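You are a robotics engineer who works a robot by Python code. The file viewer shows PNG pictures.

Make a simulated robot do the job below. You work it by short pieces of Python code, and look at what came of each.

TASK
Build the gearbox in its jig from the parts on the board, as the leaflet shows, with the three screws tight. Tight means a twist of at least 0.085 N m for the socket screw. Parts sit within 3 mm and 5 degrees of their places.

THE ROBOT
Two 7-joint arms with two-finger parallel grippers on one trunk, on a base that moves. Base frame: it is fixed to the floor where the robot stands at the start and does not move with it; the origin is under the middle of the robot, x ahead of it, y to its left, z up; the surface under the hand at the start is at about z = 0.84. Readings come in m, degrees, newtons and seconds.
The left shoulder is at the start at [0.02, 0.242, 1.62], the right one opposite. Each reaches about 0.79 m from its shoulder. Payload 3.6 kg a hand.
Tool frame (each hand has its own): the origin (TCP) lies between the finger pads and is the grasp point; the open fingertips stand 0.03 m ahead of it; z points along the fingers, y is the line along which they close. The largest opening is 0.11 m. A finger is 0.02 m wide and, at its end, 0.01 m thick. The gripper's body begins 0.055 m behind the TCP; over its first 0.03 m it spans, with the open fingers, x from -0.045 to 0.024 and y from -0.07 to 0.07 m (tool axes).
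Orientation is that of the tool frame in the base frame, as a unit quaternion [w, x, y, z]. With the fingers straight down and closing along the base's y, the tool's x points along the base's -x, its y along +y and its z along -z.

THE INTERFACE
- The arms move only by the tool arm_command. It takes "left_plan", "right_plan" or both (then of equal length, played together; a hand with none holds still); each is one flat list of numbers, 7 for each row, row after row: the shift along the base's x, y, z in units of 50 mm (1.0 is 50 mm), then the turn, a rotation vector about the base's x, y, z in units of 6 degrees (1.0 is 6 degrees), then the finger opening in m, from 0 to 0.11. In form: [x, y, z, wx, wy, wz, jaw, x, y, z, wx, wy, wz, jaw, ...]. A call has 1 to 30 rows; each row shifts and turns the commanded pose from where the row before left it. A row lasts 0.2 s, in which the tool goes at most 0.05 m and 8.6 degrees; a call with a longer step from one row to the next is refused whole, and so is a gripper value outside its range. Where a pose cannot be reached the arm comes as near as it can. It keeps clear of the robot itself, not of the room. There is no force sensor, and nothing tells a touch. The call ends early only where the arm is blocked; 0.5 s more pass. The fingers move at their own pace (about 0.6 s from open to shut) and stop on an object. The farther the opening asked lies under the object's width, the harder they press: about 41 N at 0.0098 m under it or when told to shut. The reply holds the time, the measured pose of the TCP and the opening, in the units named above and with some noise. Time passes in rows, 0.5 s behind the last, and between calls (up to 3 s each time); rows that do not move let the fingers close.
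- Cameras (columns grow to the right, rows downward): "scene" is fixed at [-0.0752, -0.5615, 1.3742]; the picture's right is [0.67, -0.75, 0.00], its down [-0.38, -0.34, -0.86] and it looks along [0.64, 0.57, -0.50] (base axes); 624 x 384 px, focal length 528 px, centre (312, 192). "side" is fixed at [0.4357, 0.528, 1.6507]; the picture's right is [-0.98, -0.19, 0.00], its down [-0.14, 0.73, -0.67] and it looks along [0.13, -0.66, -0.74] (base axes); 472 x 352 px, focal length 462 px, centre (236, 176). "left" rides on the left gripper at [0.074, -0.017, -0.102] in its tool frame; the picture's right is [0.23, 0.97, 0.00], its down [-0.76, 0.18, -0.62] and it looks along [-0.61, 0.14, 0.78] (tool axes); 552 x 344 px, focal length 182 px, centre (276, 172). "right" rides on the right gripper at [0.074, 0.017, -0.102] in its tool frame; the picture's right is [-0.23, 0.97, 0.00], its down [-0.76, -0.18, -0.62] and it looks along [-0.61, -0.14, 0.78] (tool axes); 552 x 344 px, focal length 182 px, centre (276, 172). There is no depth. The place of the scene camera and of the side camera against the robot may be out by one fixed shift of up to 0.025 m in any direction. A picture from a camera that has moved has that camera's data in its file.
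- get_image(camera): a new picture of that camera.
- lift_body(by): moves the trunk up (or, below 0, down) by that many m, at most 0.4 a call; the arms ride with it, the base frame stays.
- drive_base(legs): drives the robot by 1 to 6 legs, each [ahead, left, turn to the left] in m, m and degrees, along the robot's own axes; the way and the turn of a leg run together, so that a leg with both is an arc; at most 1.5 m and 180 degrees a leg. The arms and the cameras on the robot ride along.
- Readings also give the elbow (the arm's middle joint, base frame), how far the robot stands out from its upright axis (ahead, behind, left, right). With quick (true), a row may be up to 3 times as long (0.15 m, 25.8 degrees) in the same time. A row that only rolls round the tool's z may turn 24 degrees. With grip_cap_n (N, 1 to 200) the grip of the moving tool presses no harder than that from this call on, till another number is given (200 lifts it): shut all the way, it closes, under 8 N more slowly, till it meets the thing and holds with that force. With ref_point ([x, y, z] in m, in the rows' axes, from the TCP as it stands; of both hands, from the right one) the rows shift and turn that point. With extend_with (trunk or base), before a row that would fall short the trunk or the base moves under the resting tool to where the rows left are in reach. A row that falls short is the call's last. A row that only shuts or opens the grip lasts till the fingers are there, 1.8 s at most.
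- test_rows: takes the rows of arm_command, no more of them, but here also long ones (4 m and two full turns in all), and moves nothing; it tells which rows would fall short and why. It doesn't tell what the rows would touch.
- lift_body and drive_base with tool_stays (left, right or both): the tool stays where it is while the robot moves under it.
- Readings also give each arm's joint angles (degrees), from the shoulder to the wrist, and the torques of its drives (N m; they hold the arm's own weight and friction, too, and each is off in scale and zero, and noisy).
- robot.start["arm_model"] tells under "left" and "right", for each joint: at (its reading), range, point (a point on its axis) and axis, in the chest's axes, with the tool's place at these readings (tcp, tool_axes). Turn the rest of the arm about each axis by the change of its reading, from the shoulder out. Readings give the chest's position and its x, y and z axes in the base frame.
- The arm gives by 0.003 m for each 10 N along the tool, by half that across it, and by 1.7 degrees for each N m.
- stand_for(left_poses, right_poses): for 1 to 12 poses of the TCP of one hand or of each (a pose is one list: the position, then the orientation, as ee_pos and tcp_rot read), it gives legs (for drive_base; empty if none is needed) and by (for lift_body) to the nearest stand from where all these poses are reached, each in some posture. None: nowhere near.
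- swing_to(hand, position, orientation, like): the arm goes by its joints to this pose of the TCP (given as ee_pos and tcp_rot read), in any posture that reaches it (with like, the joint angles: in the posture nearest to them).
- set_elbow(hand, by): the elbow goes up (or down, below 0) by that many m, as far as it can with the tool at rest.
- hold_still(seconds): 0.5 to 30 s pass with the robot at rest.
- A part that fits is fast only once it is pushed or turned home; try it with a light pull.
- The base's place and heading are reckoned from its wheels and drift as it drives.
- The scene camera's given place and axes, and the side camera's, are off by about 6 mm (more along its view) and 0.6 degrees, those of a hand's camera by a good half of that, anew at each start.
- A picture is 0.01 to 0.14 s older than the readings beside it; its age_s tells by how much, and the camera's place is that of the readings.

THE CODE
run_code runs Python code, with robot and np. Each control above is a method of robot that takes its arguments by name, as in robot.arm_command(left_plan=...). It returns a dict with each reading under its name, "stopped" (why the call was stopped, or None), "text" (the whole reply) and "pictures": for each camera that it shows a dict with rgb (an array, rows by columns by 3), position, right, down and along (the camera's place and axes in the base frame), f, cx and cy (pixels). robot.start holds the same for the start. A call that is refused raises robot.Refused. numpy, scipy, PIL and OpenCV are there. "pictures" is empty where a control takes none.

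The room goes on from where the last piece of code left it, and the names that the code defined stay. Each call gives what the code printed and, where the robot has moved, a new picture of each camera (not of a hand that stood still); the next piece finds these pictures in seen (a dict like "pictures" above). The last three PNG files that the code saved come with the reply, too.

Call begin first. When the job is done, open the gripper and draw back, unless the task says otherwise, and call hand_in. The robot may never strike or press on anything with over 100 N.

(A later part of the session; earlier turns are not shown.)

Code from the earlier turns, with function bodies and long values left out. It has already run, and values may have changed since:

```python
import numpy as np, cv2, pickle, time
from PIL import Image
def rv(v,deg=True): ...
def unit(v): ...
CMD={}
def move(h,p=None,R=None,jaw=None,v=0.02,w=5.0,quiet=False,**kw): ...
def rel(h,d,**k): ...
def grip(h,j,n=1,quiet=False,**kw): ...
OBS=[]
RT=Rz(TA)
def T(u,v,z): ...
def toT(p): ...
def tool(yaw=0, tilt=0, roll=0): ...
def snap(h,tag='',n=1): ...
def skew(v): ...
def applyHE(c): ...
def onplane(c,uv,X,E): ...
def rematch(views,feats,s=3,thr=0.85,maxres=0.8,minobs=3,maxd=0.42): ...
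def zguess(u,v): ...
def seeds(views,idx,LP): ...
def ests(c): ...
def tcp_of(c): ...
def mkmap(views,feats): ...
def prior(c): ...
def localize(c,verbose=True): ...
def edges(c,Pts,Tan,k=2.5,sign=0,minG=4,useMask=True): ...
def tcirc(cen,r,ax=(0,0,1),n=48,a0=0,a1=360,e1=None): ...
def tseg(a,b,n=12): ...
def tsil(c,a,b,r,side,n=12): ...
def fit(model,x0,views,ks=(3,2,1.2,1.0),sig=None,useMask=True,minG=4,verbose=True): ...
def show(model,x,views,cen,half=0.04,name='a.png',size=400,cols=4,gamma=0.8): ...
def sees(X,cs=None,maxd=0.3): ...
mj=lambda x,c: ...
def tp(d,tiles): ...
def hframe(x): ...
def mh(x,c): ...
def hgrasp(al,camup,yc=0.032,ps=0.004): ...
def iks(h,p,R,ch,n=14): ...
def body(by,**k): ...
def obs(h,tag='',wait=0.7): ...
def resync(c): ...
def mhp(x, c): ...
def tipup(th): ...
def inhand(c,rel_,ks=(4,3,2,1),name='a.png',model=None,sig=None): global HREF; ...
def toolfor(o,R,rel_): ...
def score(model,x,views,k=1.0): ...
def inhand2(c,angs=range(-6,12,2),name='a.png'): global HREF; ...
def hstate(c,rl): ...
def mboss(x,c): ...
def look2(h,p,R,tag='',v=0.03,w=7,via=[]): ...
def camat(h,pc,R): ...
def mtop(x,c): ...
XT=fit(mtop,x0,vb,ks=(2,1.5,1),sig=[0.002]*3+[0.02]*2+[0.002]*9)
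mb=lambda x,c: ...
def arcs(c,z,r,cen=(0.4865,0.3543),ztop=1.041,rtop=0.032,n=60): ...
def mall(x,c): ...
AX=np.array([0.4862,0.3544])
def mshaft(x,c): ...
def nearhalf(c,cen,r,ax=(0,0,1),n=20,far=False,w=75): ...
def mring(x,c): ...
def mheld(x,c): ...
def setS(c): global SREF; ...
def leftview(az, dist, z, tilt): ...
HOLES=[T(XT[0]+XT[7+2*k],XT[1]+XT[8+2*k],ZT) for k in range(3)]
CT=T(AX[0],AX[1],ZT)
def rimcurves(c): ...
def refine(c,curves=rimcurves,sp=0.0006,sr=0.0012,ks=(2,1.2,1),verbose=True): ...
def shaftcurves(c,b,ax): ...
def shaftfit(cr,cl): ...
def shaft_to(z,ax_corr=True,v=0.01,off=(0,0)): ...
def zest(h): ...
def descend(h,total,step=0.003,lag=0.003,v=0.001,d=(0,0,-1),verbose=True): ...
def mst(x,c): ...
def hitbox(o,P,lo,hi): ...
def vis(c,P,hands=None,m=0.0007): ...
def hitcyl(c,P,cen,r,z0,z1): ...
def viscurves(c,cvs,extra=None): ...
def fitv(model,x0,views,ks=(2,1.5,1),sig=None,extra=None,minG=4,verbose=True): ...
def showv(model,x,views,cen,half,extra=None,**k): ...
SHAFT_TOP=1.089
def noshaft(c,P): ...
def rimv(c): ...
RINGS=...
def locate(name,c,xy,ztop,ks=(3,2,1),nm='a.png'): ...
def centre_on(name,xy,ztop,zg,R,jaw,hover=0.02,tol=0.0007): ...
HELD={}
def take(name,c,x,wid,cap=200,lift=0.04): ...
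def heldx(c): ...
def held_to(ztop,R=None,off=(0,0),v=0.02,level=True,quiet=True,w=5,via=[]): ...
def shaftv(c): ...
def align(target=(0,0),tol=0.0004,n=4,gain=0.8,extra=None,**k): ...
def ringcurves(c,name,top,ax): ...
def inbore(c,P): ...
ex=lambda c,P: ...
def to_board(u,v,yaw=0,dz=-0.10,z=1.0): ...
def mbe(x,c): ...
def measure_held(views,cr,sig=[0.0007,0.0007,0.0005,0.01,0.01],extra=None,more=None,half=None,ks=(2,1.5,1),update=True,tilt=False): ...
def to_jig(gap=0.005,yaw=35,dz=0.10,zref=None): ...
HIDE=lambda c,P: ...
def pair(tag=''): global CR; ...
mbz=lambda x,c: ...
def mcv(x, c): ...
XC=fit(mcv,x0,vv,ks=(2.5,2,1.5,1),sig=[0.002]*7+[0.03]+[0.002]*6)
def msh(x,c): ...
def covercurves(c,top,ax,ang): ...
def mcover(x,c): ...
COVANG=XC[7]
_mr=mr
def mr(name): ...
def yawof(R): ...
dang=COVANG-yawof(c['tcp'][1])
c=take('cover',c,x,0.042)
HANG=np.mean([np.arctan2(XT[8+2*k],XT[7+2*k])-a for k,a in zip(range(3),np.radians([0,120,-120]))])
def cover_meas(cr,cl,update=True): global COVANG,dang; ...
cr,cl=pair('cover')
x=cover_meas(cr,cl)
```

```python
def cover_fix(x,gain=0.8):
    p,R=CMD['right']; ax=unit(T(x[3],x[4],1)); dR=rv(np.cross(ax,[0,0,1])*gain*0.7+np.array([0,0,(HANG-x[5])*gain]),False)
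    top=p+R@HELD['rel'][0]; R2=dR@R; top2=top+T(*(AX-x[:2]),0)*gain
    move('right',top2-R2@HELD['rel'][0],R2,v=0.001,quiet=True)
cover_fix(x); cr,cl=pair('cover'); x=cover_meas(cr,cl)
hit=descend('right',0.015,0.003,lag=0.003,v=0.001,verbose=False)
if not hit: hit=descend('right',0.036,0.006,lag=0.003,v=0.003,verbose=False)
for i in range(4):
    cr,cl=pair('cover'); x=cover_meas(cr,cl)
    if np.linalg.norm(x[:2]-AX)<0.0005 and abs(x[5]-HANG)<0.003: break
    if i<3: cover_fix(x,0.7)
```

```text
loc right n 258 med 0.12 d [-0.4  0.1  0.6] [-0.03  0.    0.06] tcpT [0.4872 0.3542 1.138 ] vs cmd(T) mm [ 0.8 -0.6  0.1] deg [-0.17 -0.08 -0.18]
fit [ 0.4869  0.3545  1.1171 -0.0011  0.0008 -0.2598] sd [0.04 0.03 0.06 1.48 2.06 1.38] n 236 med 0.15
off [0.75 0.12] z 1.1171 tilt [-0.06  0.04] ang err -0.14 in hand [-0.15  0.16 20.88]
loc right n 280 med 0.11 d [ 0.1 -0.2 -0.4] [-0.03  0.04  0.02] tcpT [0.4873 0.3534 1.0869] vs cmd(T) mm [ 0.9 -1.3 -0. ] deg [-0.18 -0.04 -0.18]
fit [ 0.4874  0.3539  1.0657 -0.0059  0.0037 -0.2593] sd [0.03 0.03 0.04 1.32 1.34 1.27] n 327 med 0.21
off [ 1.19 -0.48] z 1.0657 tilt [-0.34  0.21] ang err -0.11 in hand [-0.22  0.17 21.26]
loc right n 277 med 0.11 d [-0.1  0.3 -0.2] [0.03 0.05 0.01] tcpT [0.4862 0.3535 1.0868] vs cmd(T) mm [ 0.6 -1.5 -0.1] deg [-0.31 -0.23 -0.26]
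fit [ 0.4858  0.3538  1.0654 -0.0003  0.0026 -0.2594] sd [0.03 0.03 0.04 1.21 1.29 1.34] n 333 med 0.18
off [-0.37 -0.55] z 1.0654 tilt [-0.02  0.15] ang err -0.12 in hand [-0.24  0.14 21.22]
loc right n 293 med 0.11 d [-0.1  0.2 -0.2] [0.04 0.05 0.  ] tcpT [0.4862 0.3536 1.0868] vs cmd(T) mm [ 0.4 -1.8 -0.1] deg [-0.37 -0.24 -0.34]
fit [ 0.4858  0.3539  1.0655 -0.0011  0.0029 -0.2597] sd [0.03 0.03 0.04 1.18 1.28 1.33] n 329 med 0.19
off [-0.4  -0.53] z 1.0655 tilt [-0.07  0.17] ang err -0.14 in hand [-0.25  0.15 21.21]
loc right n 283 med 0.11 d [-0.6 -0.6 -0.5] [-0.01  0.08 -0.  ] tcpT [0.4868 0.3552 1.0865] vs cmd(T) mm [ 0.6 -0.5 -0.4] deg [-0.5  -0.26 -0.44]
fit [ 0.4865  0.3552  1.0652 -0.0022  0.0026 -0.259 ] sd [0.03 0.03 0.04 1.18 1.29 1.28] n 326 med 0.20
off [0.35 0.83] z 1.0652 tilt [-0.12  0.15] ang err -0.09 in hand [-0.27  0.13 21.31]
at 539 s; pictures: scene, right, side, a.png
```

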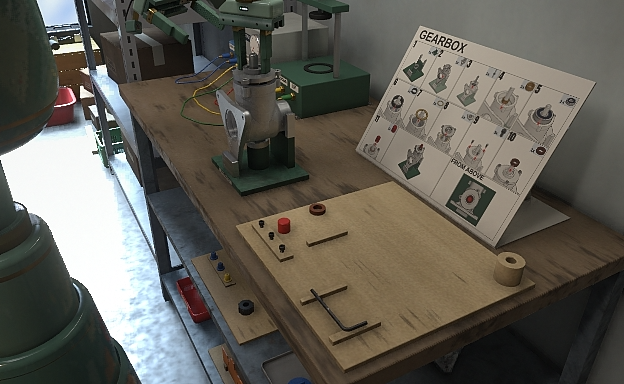

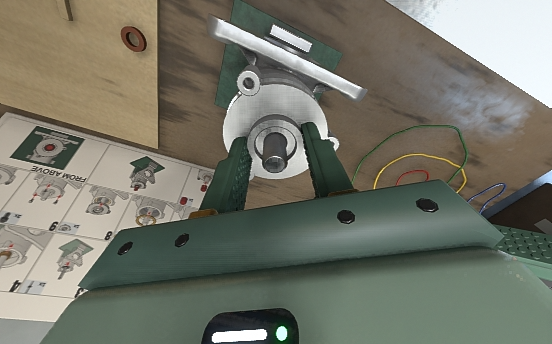

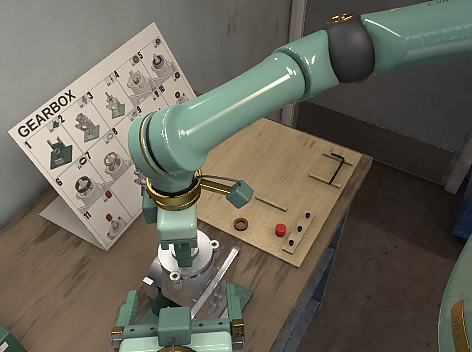

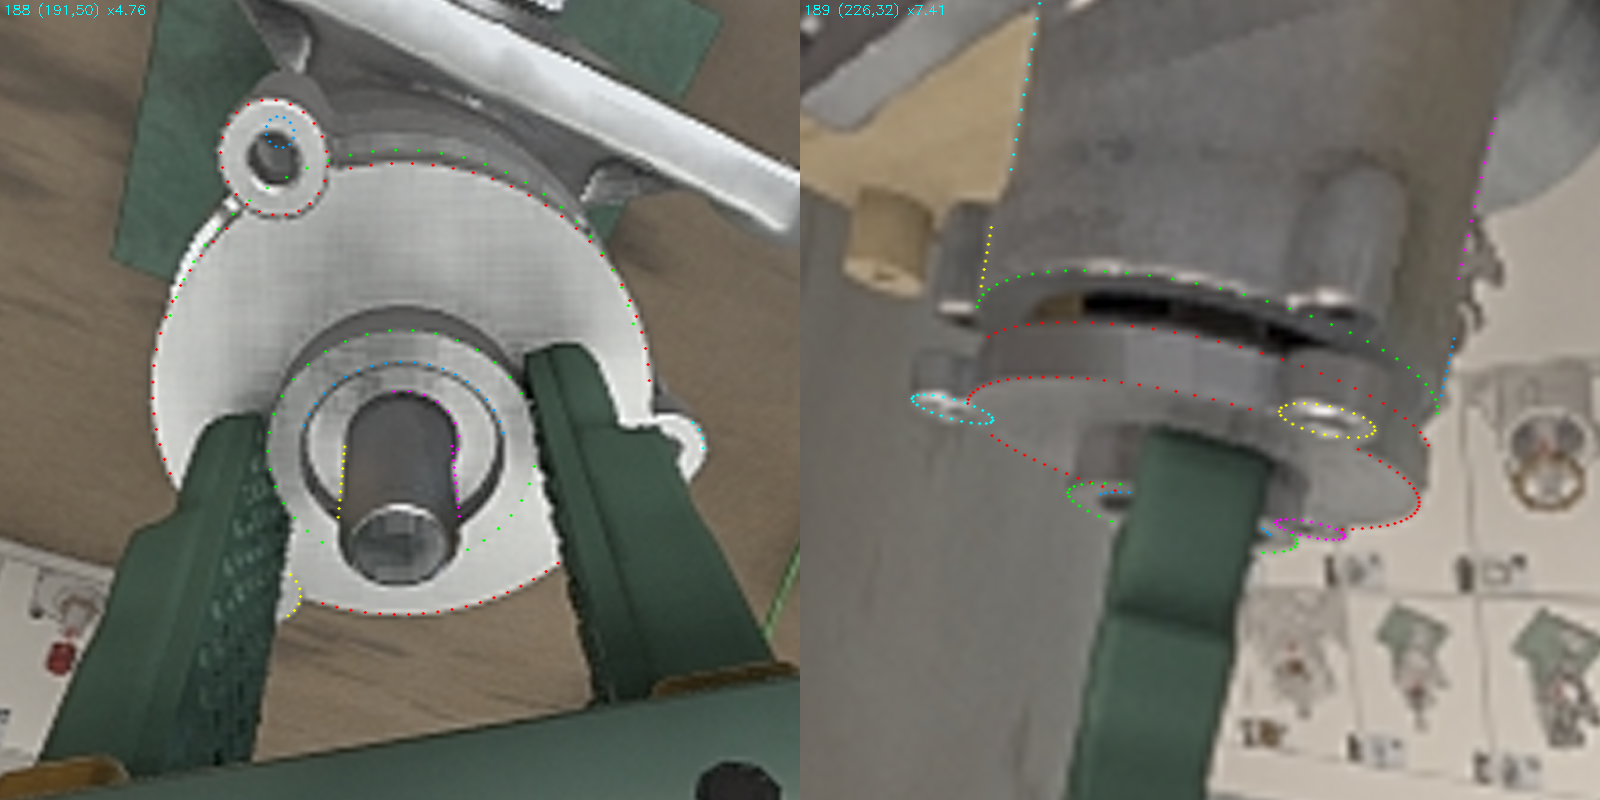

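```python
rel('right',T(0,-0.0003,0),v=0.001,quiet=True)
hit=descend('right',0.014,0.002,lag=0.004,v=0.001)
cr,cl=pair('cover'); x=cover_meas(cr,cl)
```

```text
z 1.0849 err [0.3 0.2 0. ] [16.49, -0.78, 7.16, 3.59, -0.01, 0.02, -0.04] 0.041
z 1.0830 err [-0.6 -0.5  0.1] [16.29, 0.03, 6.43, 3.85, -0.1, 0.09, 0.05] 0.041
z 1.0819 err [ 0.6 -0.6  1. ] [15.43, -1.48, 5.98, 3.78, -0.03, 0.28, 0.03] 0.041
z 1.0784 err [-0.3 -0.7 -0.5] [17.15, -1.45, 6.76, 3.65, -0.13, 0.13, 0.09] 0.041
z 1.0783 err [-0.6 -0.6  1.4] [13.93, -1.79, 5.69, 2.91, 0.06, 0.54, -0.06] 0.041
z 1.0783 err [-0.4 -0.4  3.4] [12.84, -0.47, 4.53, 2.47, -0.26, 0.56, 0.07] 0.041
z 1.0783 err [-0.5 -0.4  5.4] [10.63, -0.87, 3.85, 1.36, -0.31, 0.63, -0.08] 0.041
contact
loc right n 296 med 0.11 d [ 0.3 -0.2  0.7] [-0.04  0.06  0.12] tcpT [0.4865 0.3548 1.0792] vs cmd(T) mm [ 0.3 -0.6  6.3] deg [-0.58 -0.44 -0.45]
fit [ 0.4861  0.3548  1.058  -0.006   0.0042 -0.2587] sd [0.03 0.03 0.04 1.26 1.34 1.32] n 313 med 0.17
off [-0.09  0.36] z 1.0580 tilt [-0.34  0.24] ang err -0.08 in hand [-0.22  0.15 21.09]
at 544 s; pictures: scene, right, side, a.png
```

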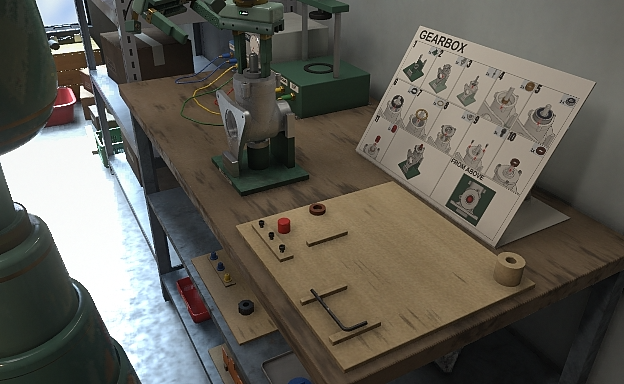

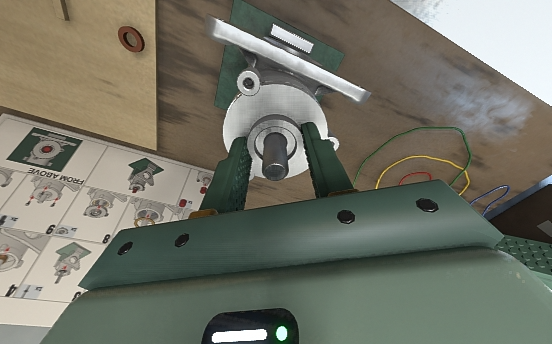

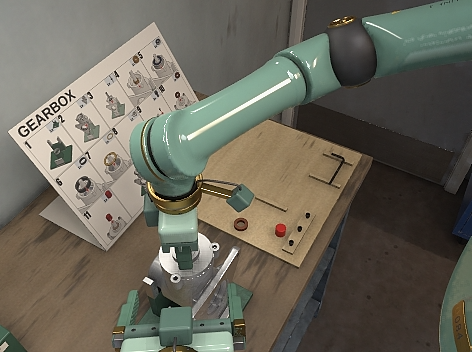

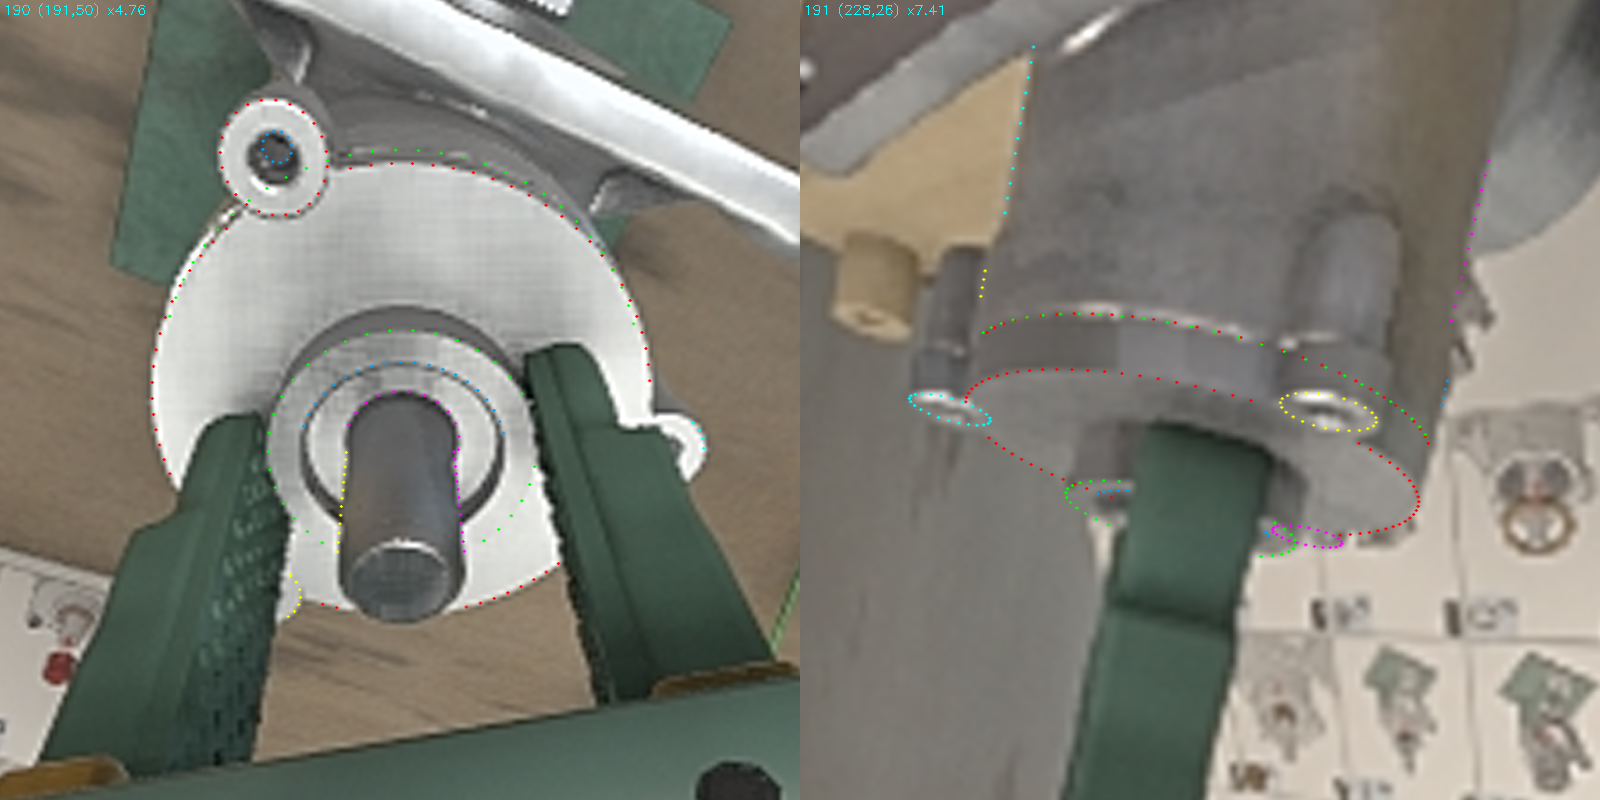

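```python
rel('right',[0,0,0.005],v=0.002,quiet=True); grip('right',0.06,2); rel('right',[0,0,0.05],v=0.012); grip('right',0.11,quiet=True); HELD.clear()
COV=x.copy()
def rimcurves(c):
    out=covercurves(c,T(*COV[:3]),np.array([0,0,1.]),COV[5])
    d=c['position']-CT; el=np.degrees(np.arctan2(d[2],np.hypot(d[0],d[1])))
    if el<45:
        for s in(-1,1): out+=[tsil(c,CT-[0,0,0.05],CT-[0,0,0.02],0.0394,s,12)]
    return out
cr=obs('right','cov'); cl=snap('left','cov'); localize(cl,False); refine(cl,lambda c:rimcurves(c)[-2:]+mst([AX[0],AX[1],SHAFT_TOP],c)[:2]); resync(cr)
vv=[cr]
for p,R in[(T(0.49,0.36,1.13),tool(110,0)),(T(0.50,0.35,1.13),tool(-30,0))]:
    vv.append(look2('right',p,R,'cov',v=0.02))
COV=fitv(mcover,COV,vv,sig=[0.0007,0.0007,0.0005,0.005,0.005,0.02],extra=noshaft)
print((COV[:2]-AX)*1000,np.degrees(COV[5]-HANG))
EARS=[T(COV[0],COV[1],COV[2]-0.0106)+0.0446*T(np.cos(COV[5]+k*2*np.pi/3),np.sin(COV[5]+k*2*np.pi/3),0) for k in range(3)]
print([toT(e) for e in EARS],[toT(h) for h in HOLES])
ims=[show(lambda x,c:[tcirc(e,0.003,n=12),tcirc(e,0.0073,n=20)],None,vv,e,0.012,None,size=400,cols=3) for e in EARS]
Image.fromarray(np.vstack(ims)).save('a.png')
```

```text
right t 546.4 p [0.5783 0.1686 1.0784] err mm [ 0.2 -0.1  0.5] deg [-0.35  0.18  0.06] w 0.0602 q [59.9, 19.4, -71.0, 76.0, 95.6, -109.0, 71.2]
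right t 547.9 p [0.5779 0.1673 1.1276] err mm [-0.2 -1.4 -0.3] deg [-0.35  0.18  0.06] w 0.0602 q [64.1, 21.1, -69.8, 81.0, 103.2, -116.4, 77.6]
loc right n 283 med 0.14 d [-0.   0.1  0.4] [-0.02  0.02 -0.02] tcpT [0.4866 0.3548 1.1277] vs cmd(T) mm [ 0.4 -0.6 -0.1] deg [-0.31  0.1  -0.03]
refine left [0.18 0.63 0.  ] [ 0.01 -0.01  0.03] n 52 med 0.18 tcp [0.4108 0.4607 1.1307] vs cmd [-0.6  0.   0.2]
loc right n 73 med 0.17 d [-0.   0.2 -0.4] [0.   0.02 0.03] tcpT [0.4914 0.3607 1.1299] vs cmd(T) mm [ 1.4  0.7 -0.1] deg [ 0.26  0.34 -0.1 ]
loc right n 116 med 0.16 d [-0.6 -0.5  0.1] [-0.05  0.07 -0.03] tcpT [0.501  0.3503 1.1304] vs cmd(T) mm [1.  0.3 0.4] deg [ 0.04 -0.1  -0.08]
fit [ 0.4864  0.3547  1.0589 -0.0007  0.0005 -0.2501] sd [0.02 0.02 0.05 1.38 1.36 0.73] n 638 med 0.14
[0.2013 0.2934] 0.41635442283445345
[array([0.5296, 0.3437, 1.0483]), array([0.4744, 0.3976, 1.0483]), array([0.4552, 0.3228, 1.0483])] [array([0.5293, 0.343 , 1.04  ]), array([0.4745, 0.3973, 1.04  ]), array([0.4548, 0.3227, 1.04  ])]
at 558 s; pictures: scene, right, side, a.png
```

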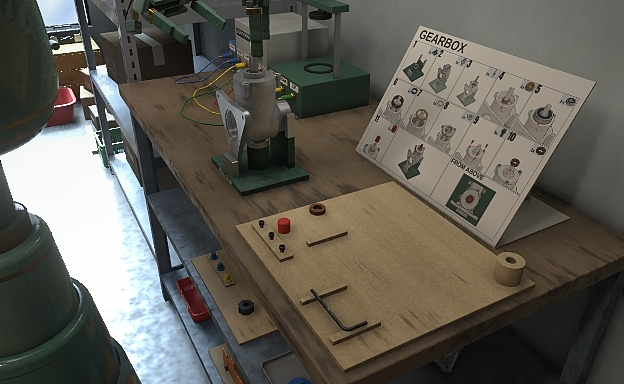

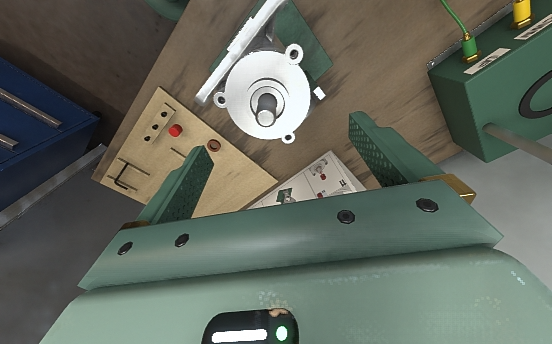

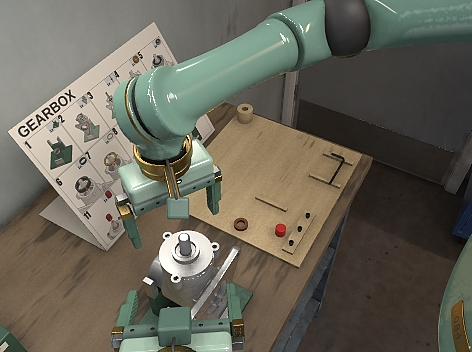

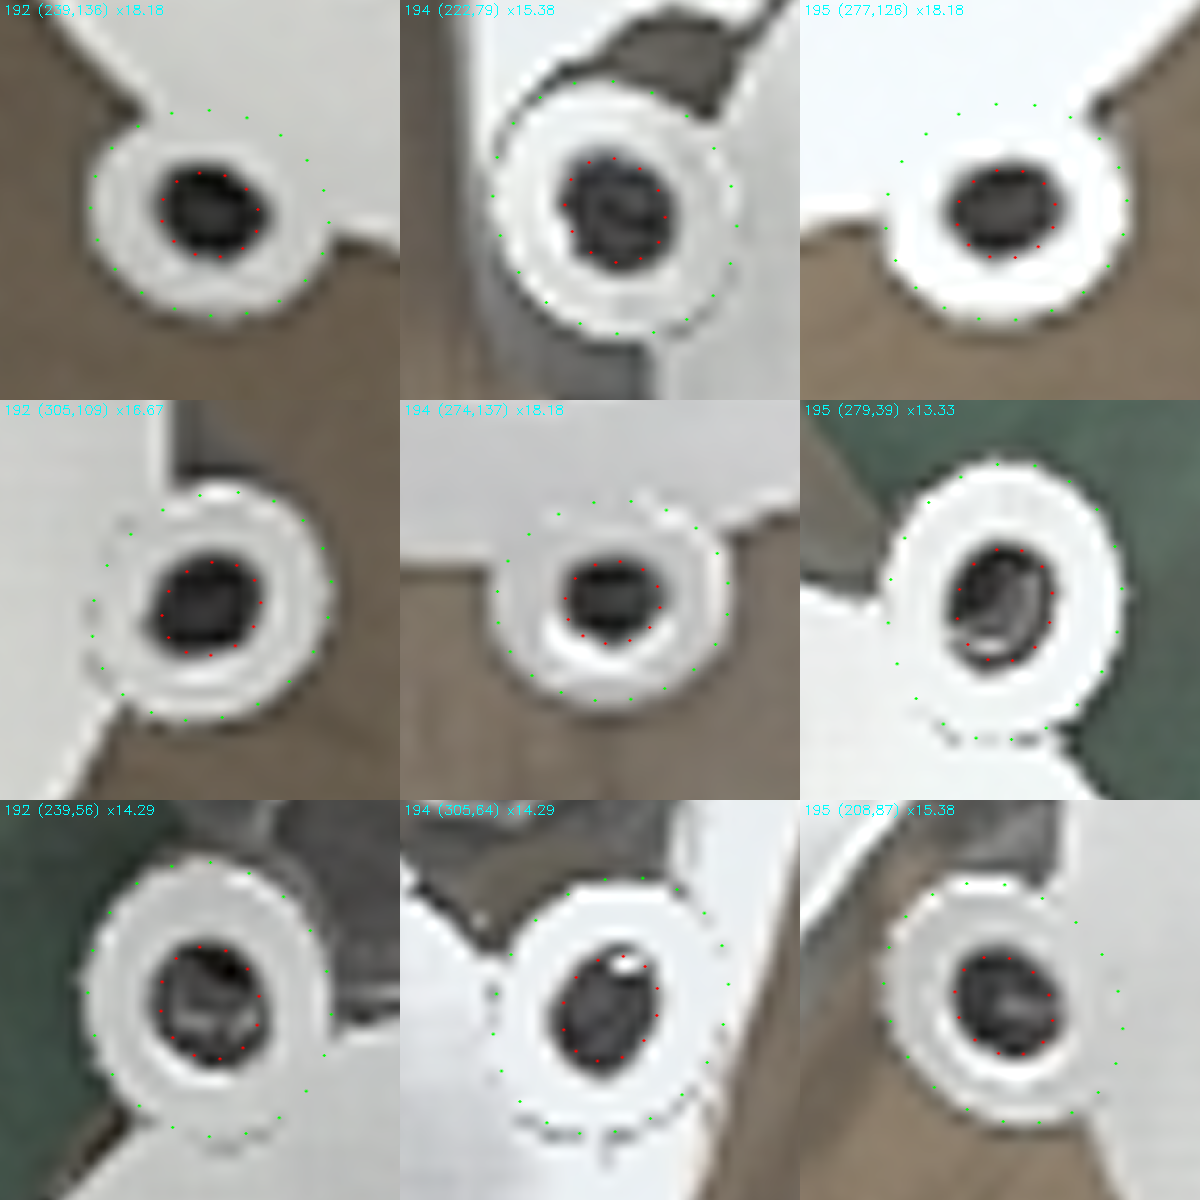

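```python
resync(vv[-1])
to_board(0.42,0.09,0,-0.10,0.95)
n0=len(OBS)
for p,R in[(T(0.40,0.09,0.905),tool(0,0)),(T(0.41,0.09,0.915),tool(0,35)),(T(0.395,0.08,0.91),tool(80,25)),(T(0.395,0.10,0.915),tool(90,-15)),(T(0.40,-0.10,0.905),tool(0,0)),(T(0.41,-0.10,0.915),tool(0,30)),(T(0.40,-0.10,0.91),tool(80,20))]:
    look2('right',p,R,'screws',v=0.02,w=6,via=[(CMD['right'][0]+[0,0,0.015],None)])
vsc=OBS[n0:n0+4]; vk=OBS[n0+4:]
show(None,None,vsc,T(0.395,0.095,0.865),0.06,'a.png',size=850,cols=2)
show(None,None,vk,T(0.40,-0.10,0.86),0.075,'b.png',size=850,cols=2)
```

```text
None chest [0.1073, 0.2745, 1.3349] [-0.446, 0.317]
left t 562.7 p [0.5426 0.2947 1.1309] err mm [-1.1  1.5  0.4] deg [-0.02 -0.01  0.09] w 0.1097 q [51.6, 37.9, -59.3, 109.6, 93.8, -49.6, -9.2]
right t 562.7 p [ 0.4756 -0.0655  1.0199] err mm [-0.4  0.4 -0.1] deg [-0.27 -0.19 -0.14] w 0.1097 q [53.0, 66.6, -65.6, 112.8, 102.4, -101.5, 95.5]
right t 563.8 p [ 0.4257 -0.0583  0.9486] err mm [ 0.1  0.  -1.4] deg [-0.29 -0.3  -0.02] w 0.1097 q [41.5, 68.1, -68.6, 116.4, 87.1, -88.5, 95.0]
loc right n 161 med 0.32 d [ 0.2 -0.  -0.4] [-0.01 -0.06 -0.05] tcpT [0.3992 0.0917 0.9051] vs cmd(T) mm [-0.8  1.7  0.1] deg [-0.14 -0.28 -0.12]
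loc right n 208 med 0.30 d [0.7 0.4 0.6] [ 0.08 -0.   -0.02] tcpT [0.4105 0.0914 0.9155] vs cmd(T) mm [0.5 1.4 0.5] deg [ 0.1  -0.29  0.06]
loc right n 244 med 0.13 d [0.9 0.2 0.5] [0.04 0.07 0.09] tcpT [0.3938 0.0817 0.912 ] vs cmd(T) mm [-1.2  1.7  2. ] deg [ 0.4  -0.26 -0.05]
loc right n 113 med 0.19 d [ 0.7 -0.   1.1] [-0.02 -0.06  0.04] tcpT [0.395  0.1007 0.9173] vs cmd(T) mm [0.  0.7 2.3] deg [ 0.16 -0.18  0.28]
loc right n 91 med 0.33 d [0.5 1.4 0.9] [ 0.04 -0.05 -0.03] tcpT [ 0.3991 -0.1001  0.9055] vs cmd(T) mm [-0.9 -0.1  0.5] deg [-0.05 -0.16 -0.  ]
loc right n 115 med 0.22 d [0.6 0.5 0.7] [ 0.05 -0.05  0.  ] tcpT [ 0.41   -0.0996  0.9156] vs cmd(T) mm [-0.   0.4  0.6] deg [-0.15 -0.3  -0.22]
loc right n 72 med 0.14 d [0.9 0.8 0.6] [ 0.01 -0.04 -0.05] tcpT [ 0.3994 -0.0995  0.9107] vs cmd(T) mm [-0.6  0.5  0.7] deg [ 0.38 -0.08 -0.19]
at 586 s; pictures: scene, right, side, a.png, b.png
```

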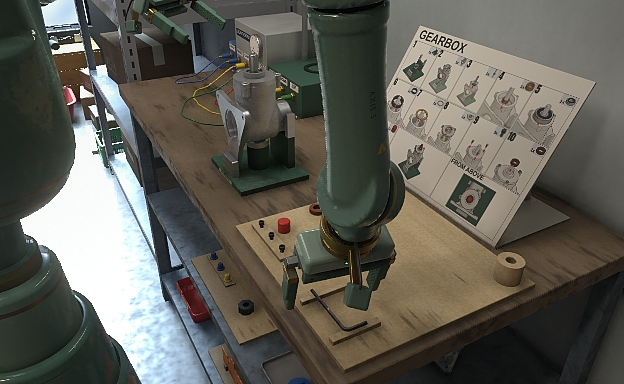

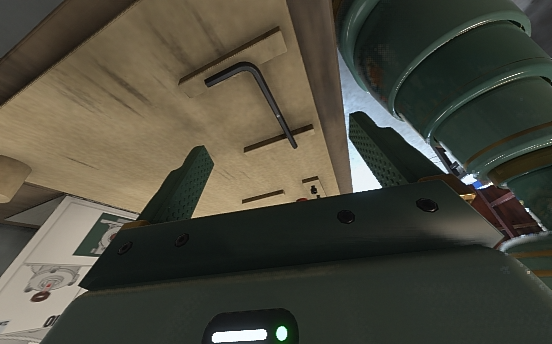

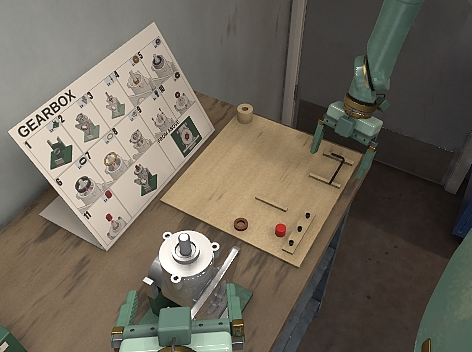

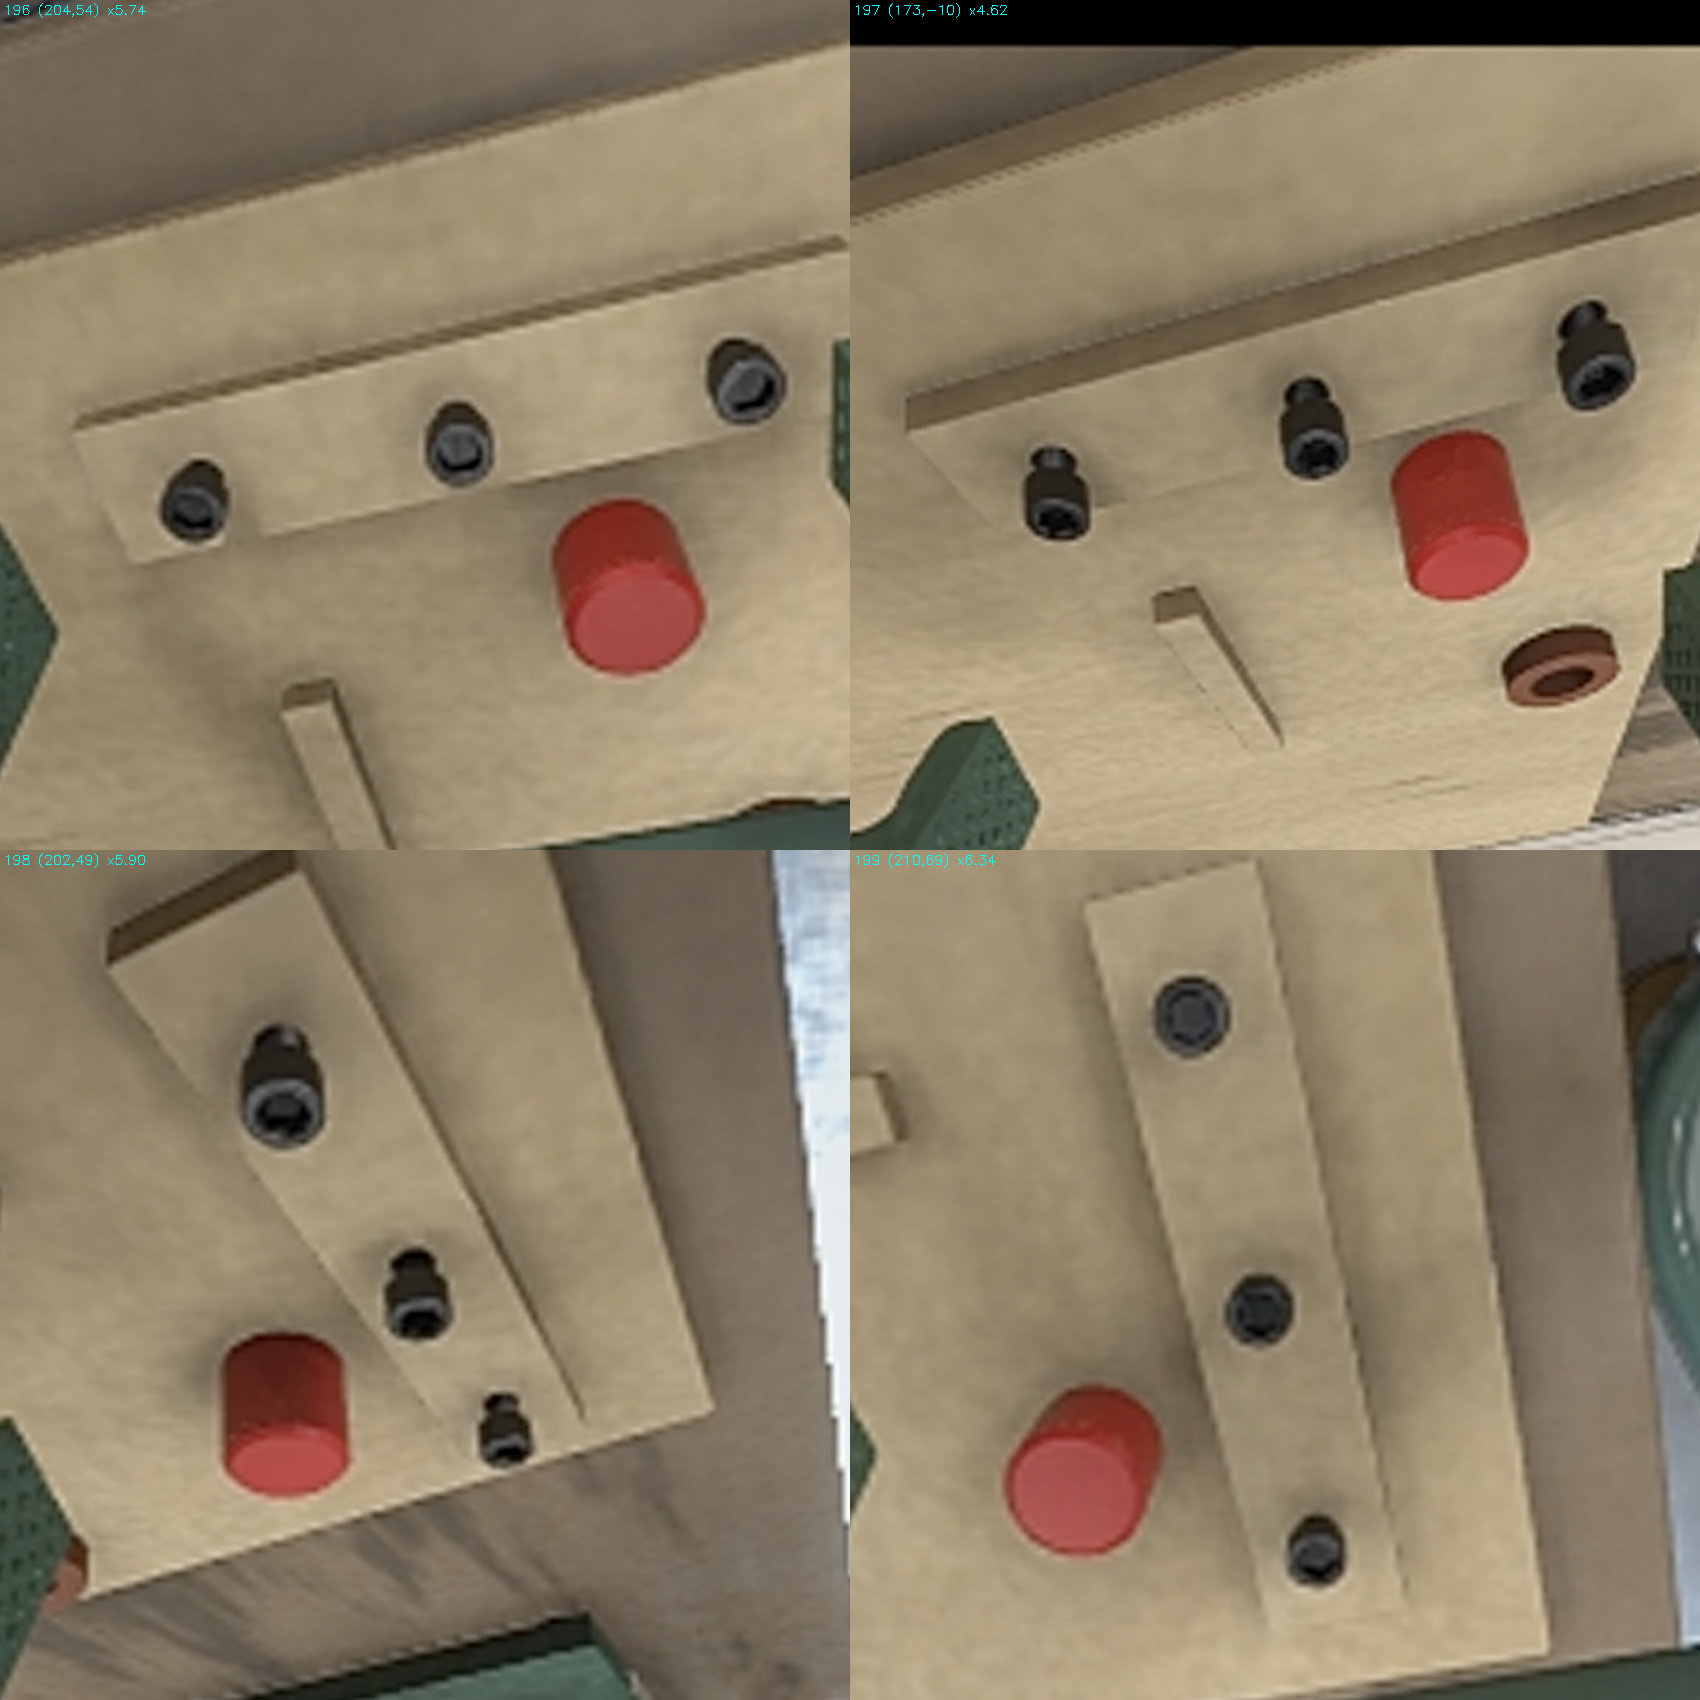

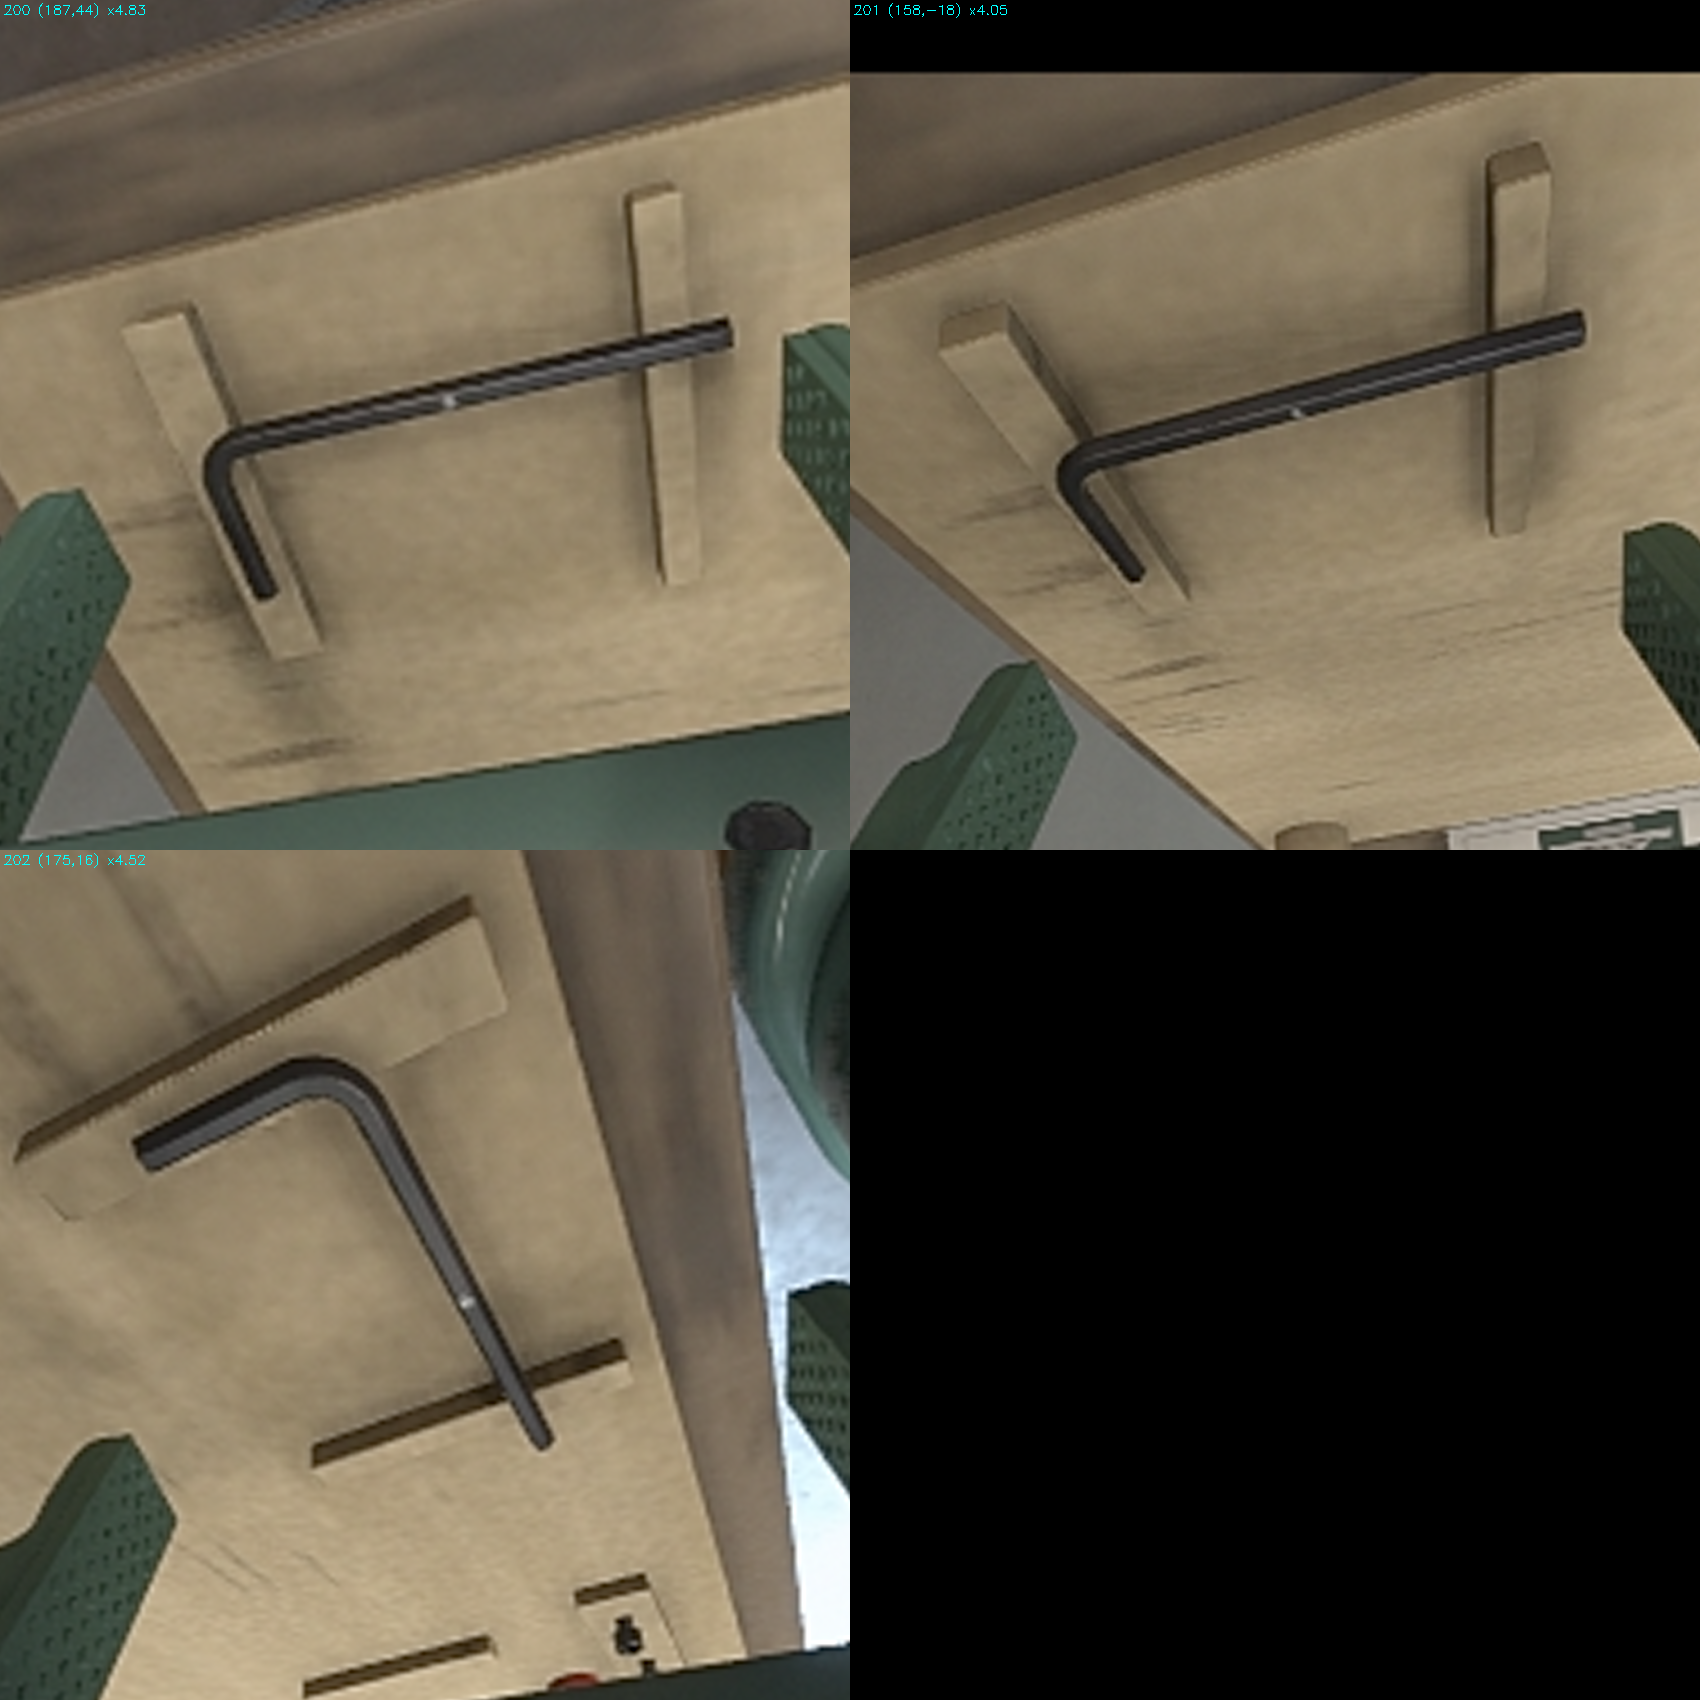

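```python
tiles={196:(204,54,5.74,0,0),197:(173,-10,4.62,850,0),198:(202,49,5.90,0,850),199:(210,69,6.34,850,850)}
SCR=[tp({196:(193,513),197:(1057,518),198:(284,1112),199:(1191,1016)},tiles),tp({196:(460,455),197:(1317,454),198:(420,1319),199:(1260,1312)},tiles),tp({196:(750,389),197:(1600,382),198:(509,1450),199:(1316,1558)},tiles)]
print('strip',end='');tp({196:(74,431),197:(907,430),198:(301,871),199:(1255,862)},tiles)
tiles={200:(187,44,4.83,0,0),201:(158,-18,4.05,850,0),202:(175,16,4.52,0,850)}
kL=tp({200:(731,332),201:(1584,326),202:(546,1444)},tiles); kS=tp({200:(266,596),201:(1138,577),202:(141,1156)},tiles); kM=tp({200:(449,401),201:(1297,413),202:(467,1302)},tiles)
print('rail',end='');tp({200:(629,201),201:(1491,188),202:(626,1359)},tiles)
def screwcurves(c,top,ax,rh,hh,rs=0.003,ln=0.005):
    out=[]; above=c.setdefault('abs',(c['position']-top)@ax>0.02)
    out+=[nearhalf(c,top-ax*0.0003,rh-0.0002,ax,12,far=above,w=85),nearhalf(c,top-ax*hh,rh,ax,12,w=85)]
    for s in(-1,1): out+=[tsil(c,top-ax*0.0005,top-ax*hh,rh,s,6)]
    return out
def mscr(x,c):
    out=[]
    for k in range(3): out+=screwcurves(c,T(x[2*k],x[2*k+1],x[6]),np.array([0,0,1.]),x[7],x[8])
    return out
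XSC=fit(mscr,np.r_[np.concatenate([s[:2] for s in SCR]),SCR[0][2],0.005,0.007],vsc,ks=(1.5,1,1),sig=[0.001]*9)
ims=[show(mscr,XSC,vsc,T(XSC[2*k],XSC[2*k+1],XSC[6]-0.005),0.012,None,size=400,cols=4,gamma=0.5) for k in range(3)]
Image.fromarray(np.vstack(ims)).save('a.png')
def mkey(x,c):
    z=x[4]; a=T(x[0],x[1],z); d=T(np.cos(x[2]),np.sin(x[2]),0); e=T(np.cos(x[2]+x[5]),np.sin(x[2]+x[5]),0); out=[]
    for s in(-1,1): out+=[tsil(c,a+e*0.012,a+e*0.088,x[3],s,30),tsil(c,a+d*0.012,a+d*0.031,x[3],s,10)]
    return out
XK=fit(mkey,[kL[0],kS[1],0,0.0027,kL[2],np.pi/2],vk,ks=(2,1.5,1),sig=[0.002,0.002,0.05,0.001,0.002,0.02])
show(mkey,XK,vk,T(0.40,-0.10,0.86),0.06,'b.png',size=850,cols=2,gamma=0.5)
```

```text
[0.3985 0.0594 0.8683] [-0.2 -0.1  0.1  0.  -0.1  0.  -0.1  0.2]
[0.3982 0.0992 0.8685] [-0.1 -0.1 -0.3 -0.  -0.   0.  -0.1  0.3]
[0.3978 0.1391 0.8684] [-0.2  0.1 -0.1 -0.3 -0.2  0.1  0.2  0.2]
strip[0.387  0.0429 0.8571] [-0.3  0.   0.3 -0.2 -0.   0.2  0.  -0.1]
[ 0.3937 -0.0477  0.8623] [ 0.1 -0.2 -0.   0.4  0.  -0.2]
[ 0.4283 -0.1396  0.8617] [ 0.3  0.1 -0.5 -0.2  0.   0.3]
[ 0.3944 -0.095   0.8642] [-0.1  0.1  0.2 -0.1  0.1 -0. ]
rail[ 0.3714 -0.0618  0.8586] [-0.   0.3  0.3  0.1  0.2 -0.2]
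fit [0.3987 0.0593 0.3985 0.0992 0.3982 0.1392 0.8691 0.0047 0.0085] sd [0.     0.     0.     0.     0.     0.     0.0001 0.     0.0001] n 396 med 0.15
fit [ 0.3948 -0.1398  0.0051  0.0026  0.8615  1.5716] sd [0.0001 0.0001 0.0054 0.     0.0001 0.0054] n 240 med 0.09
at 586 s; pictures: a.png, b.png
```

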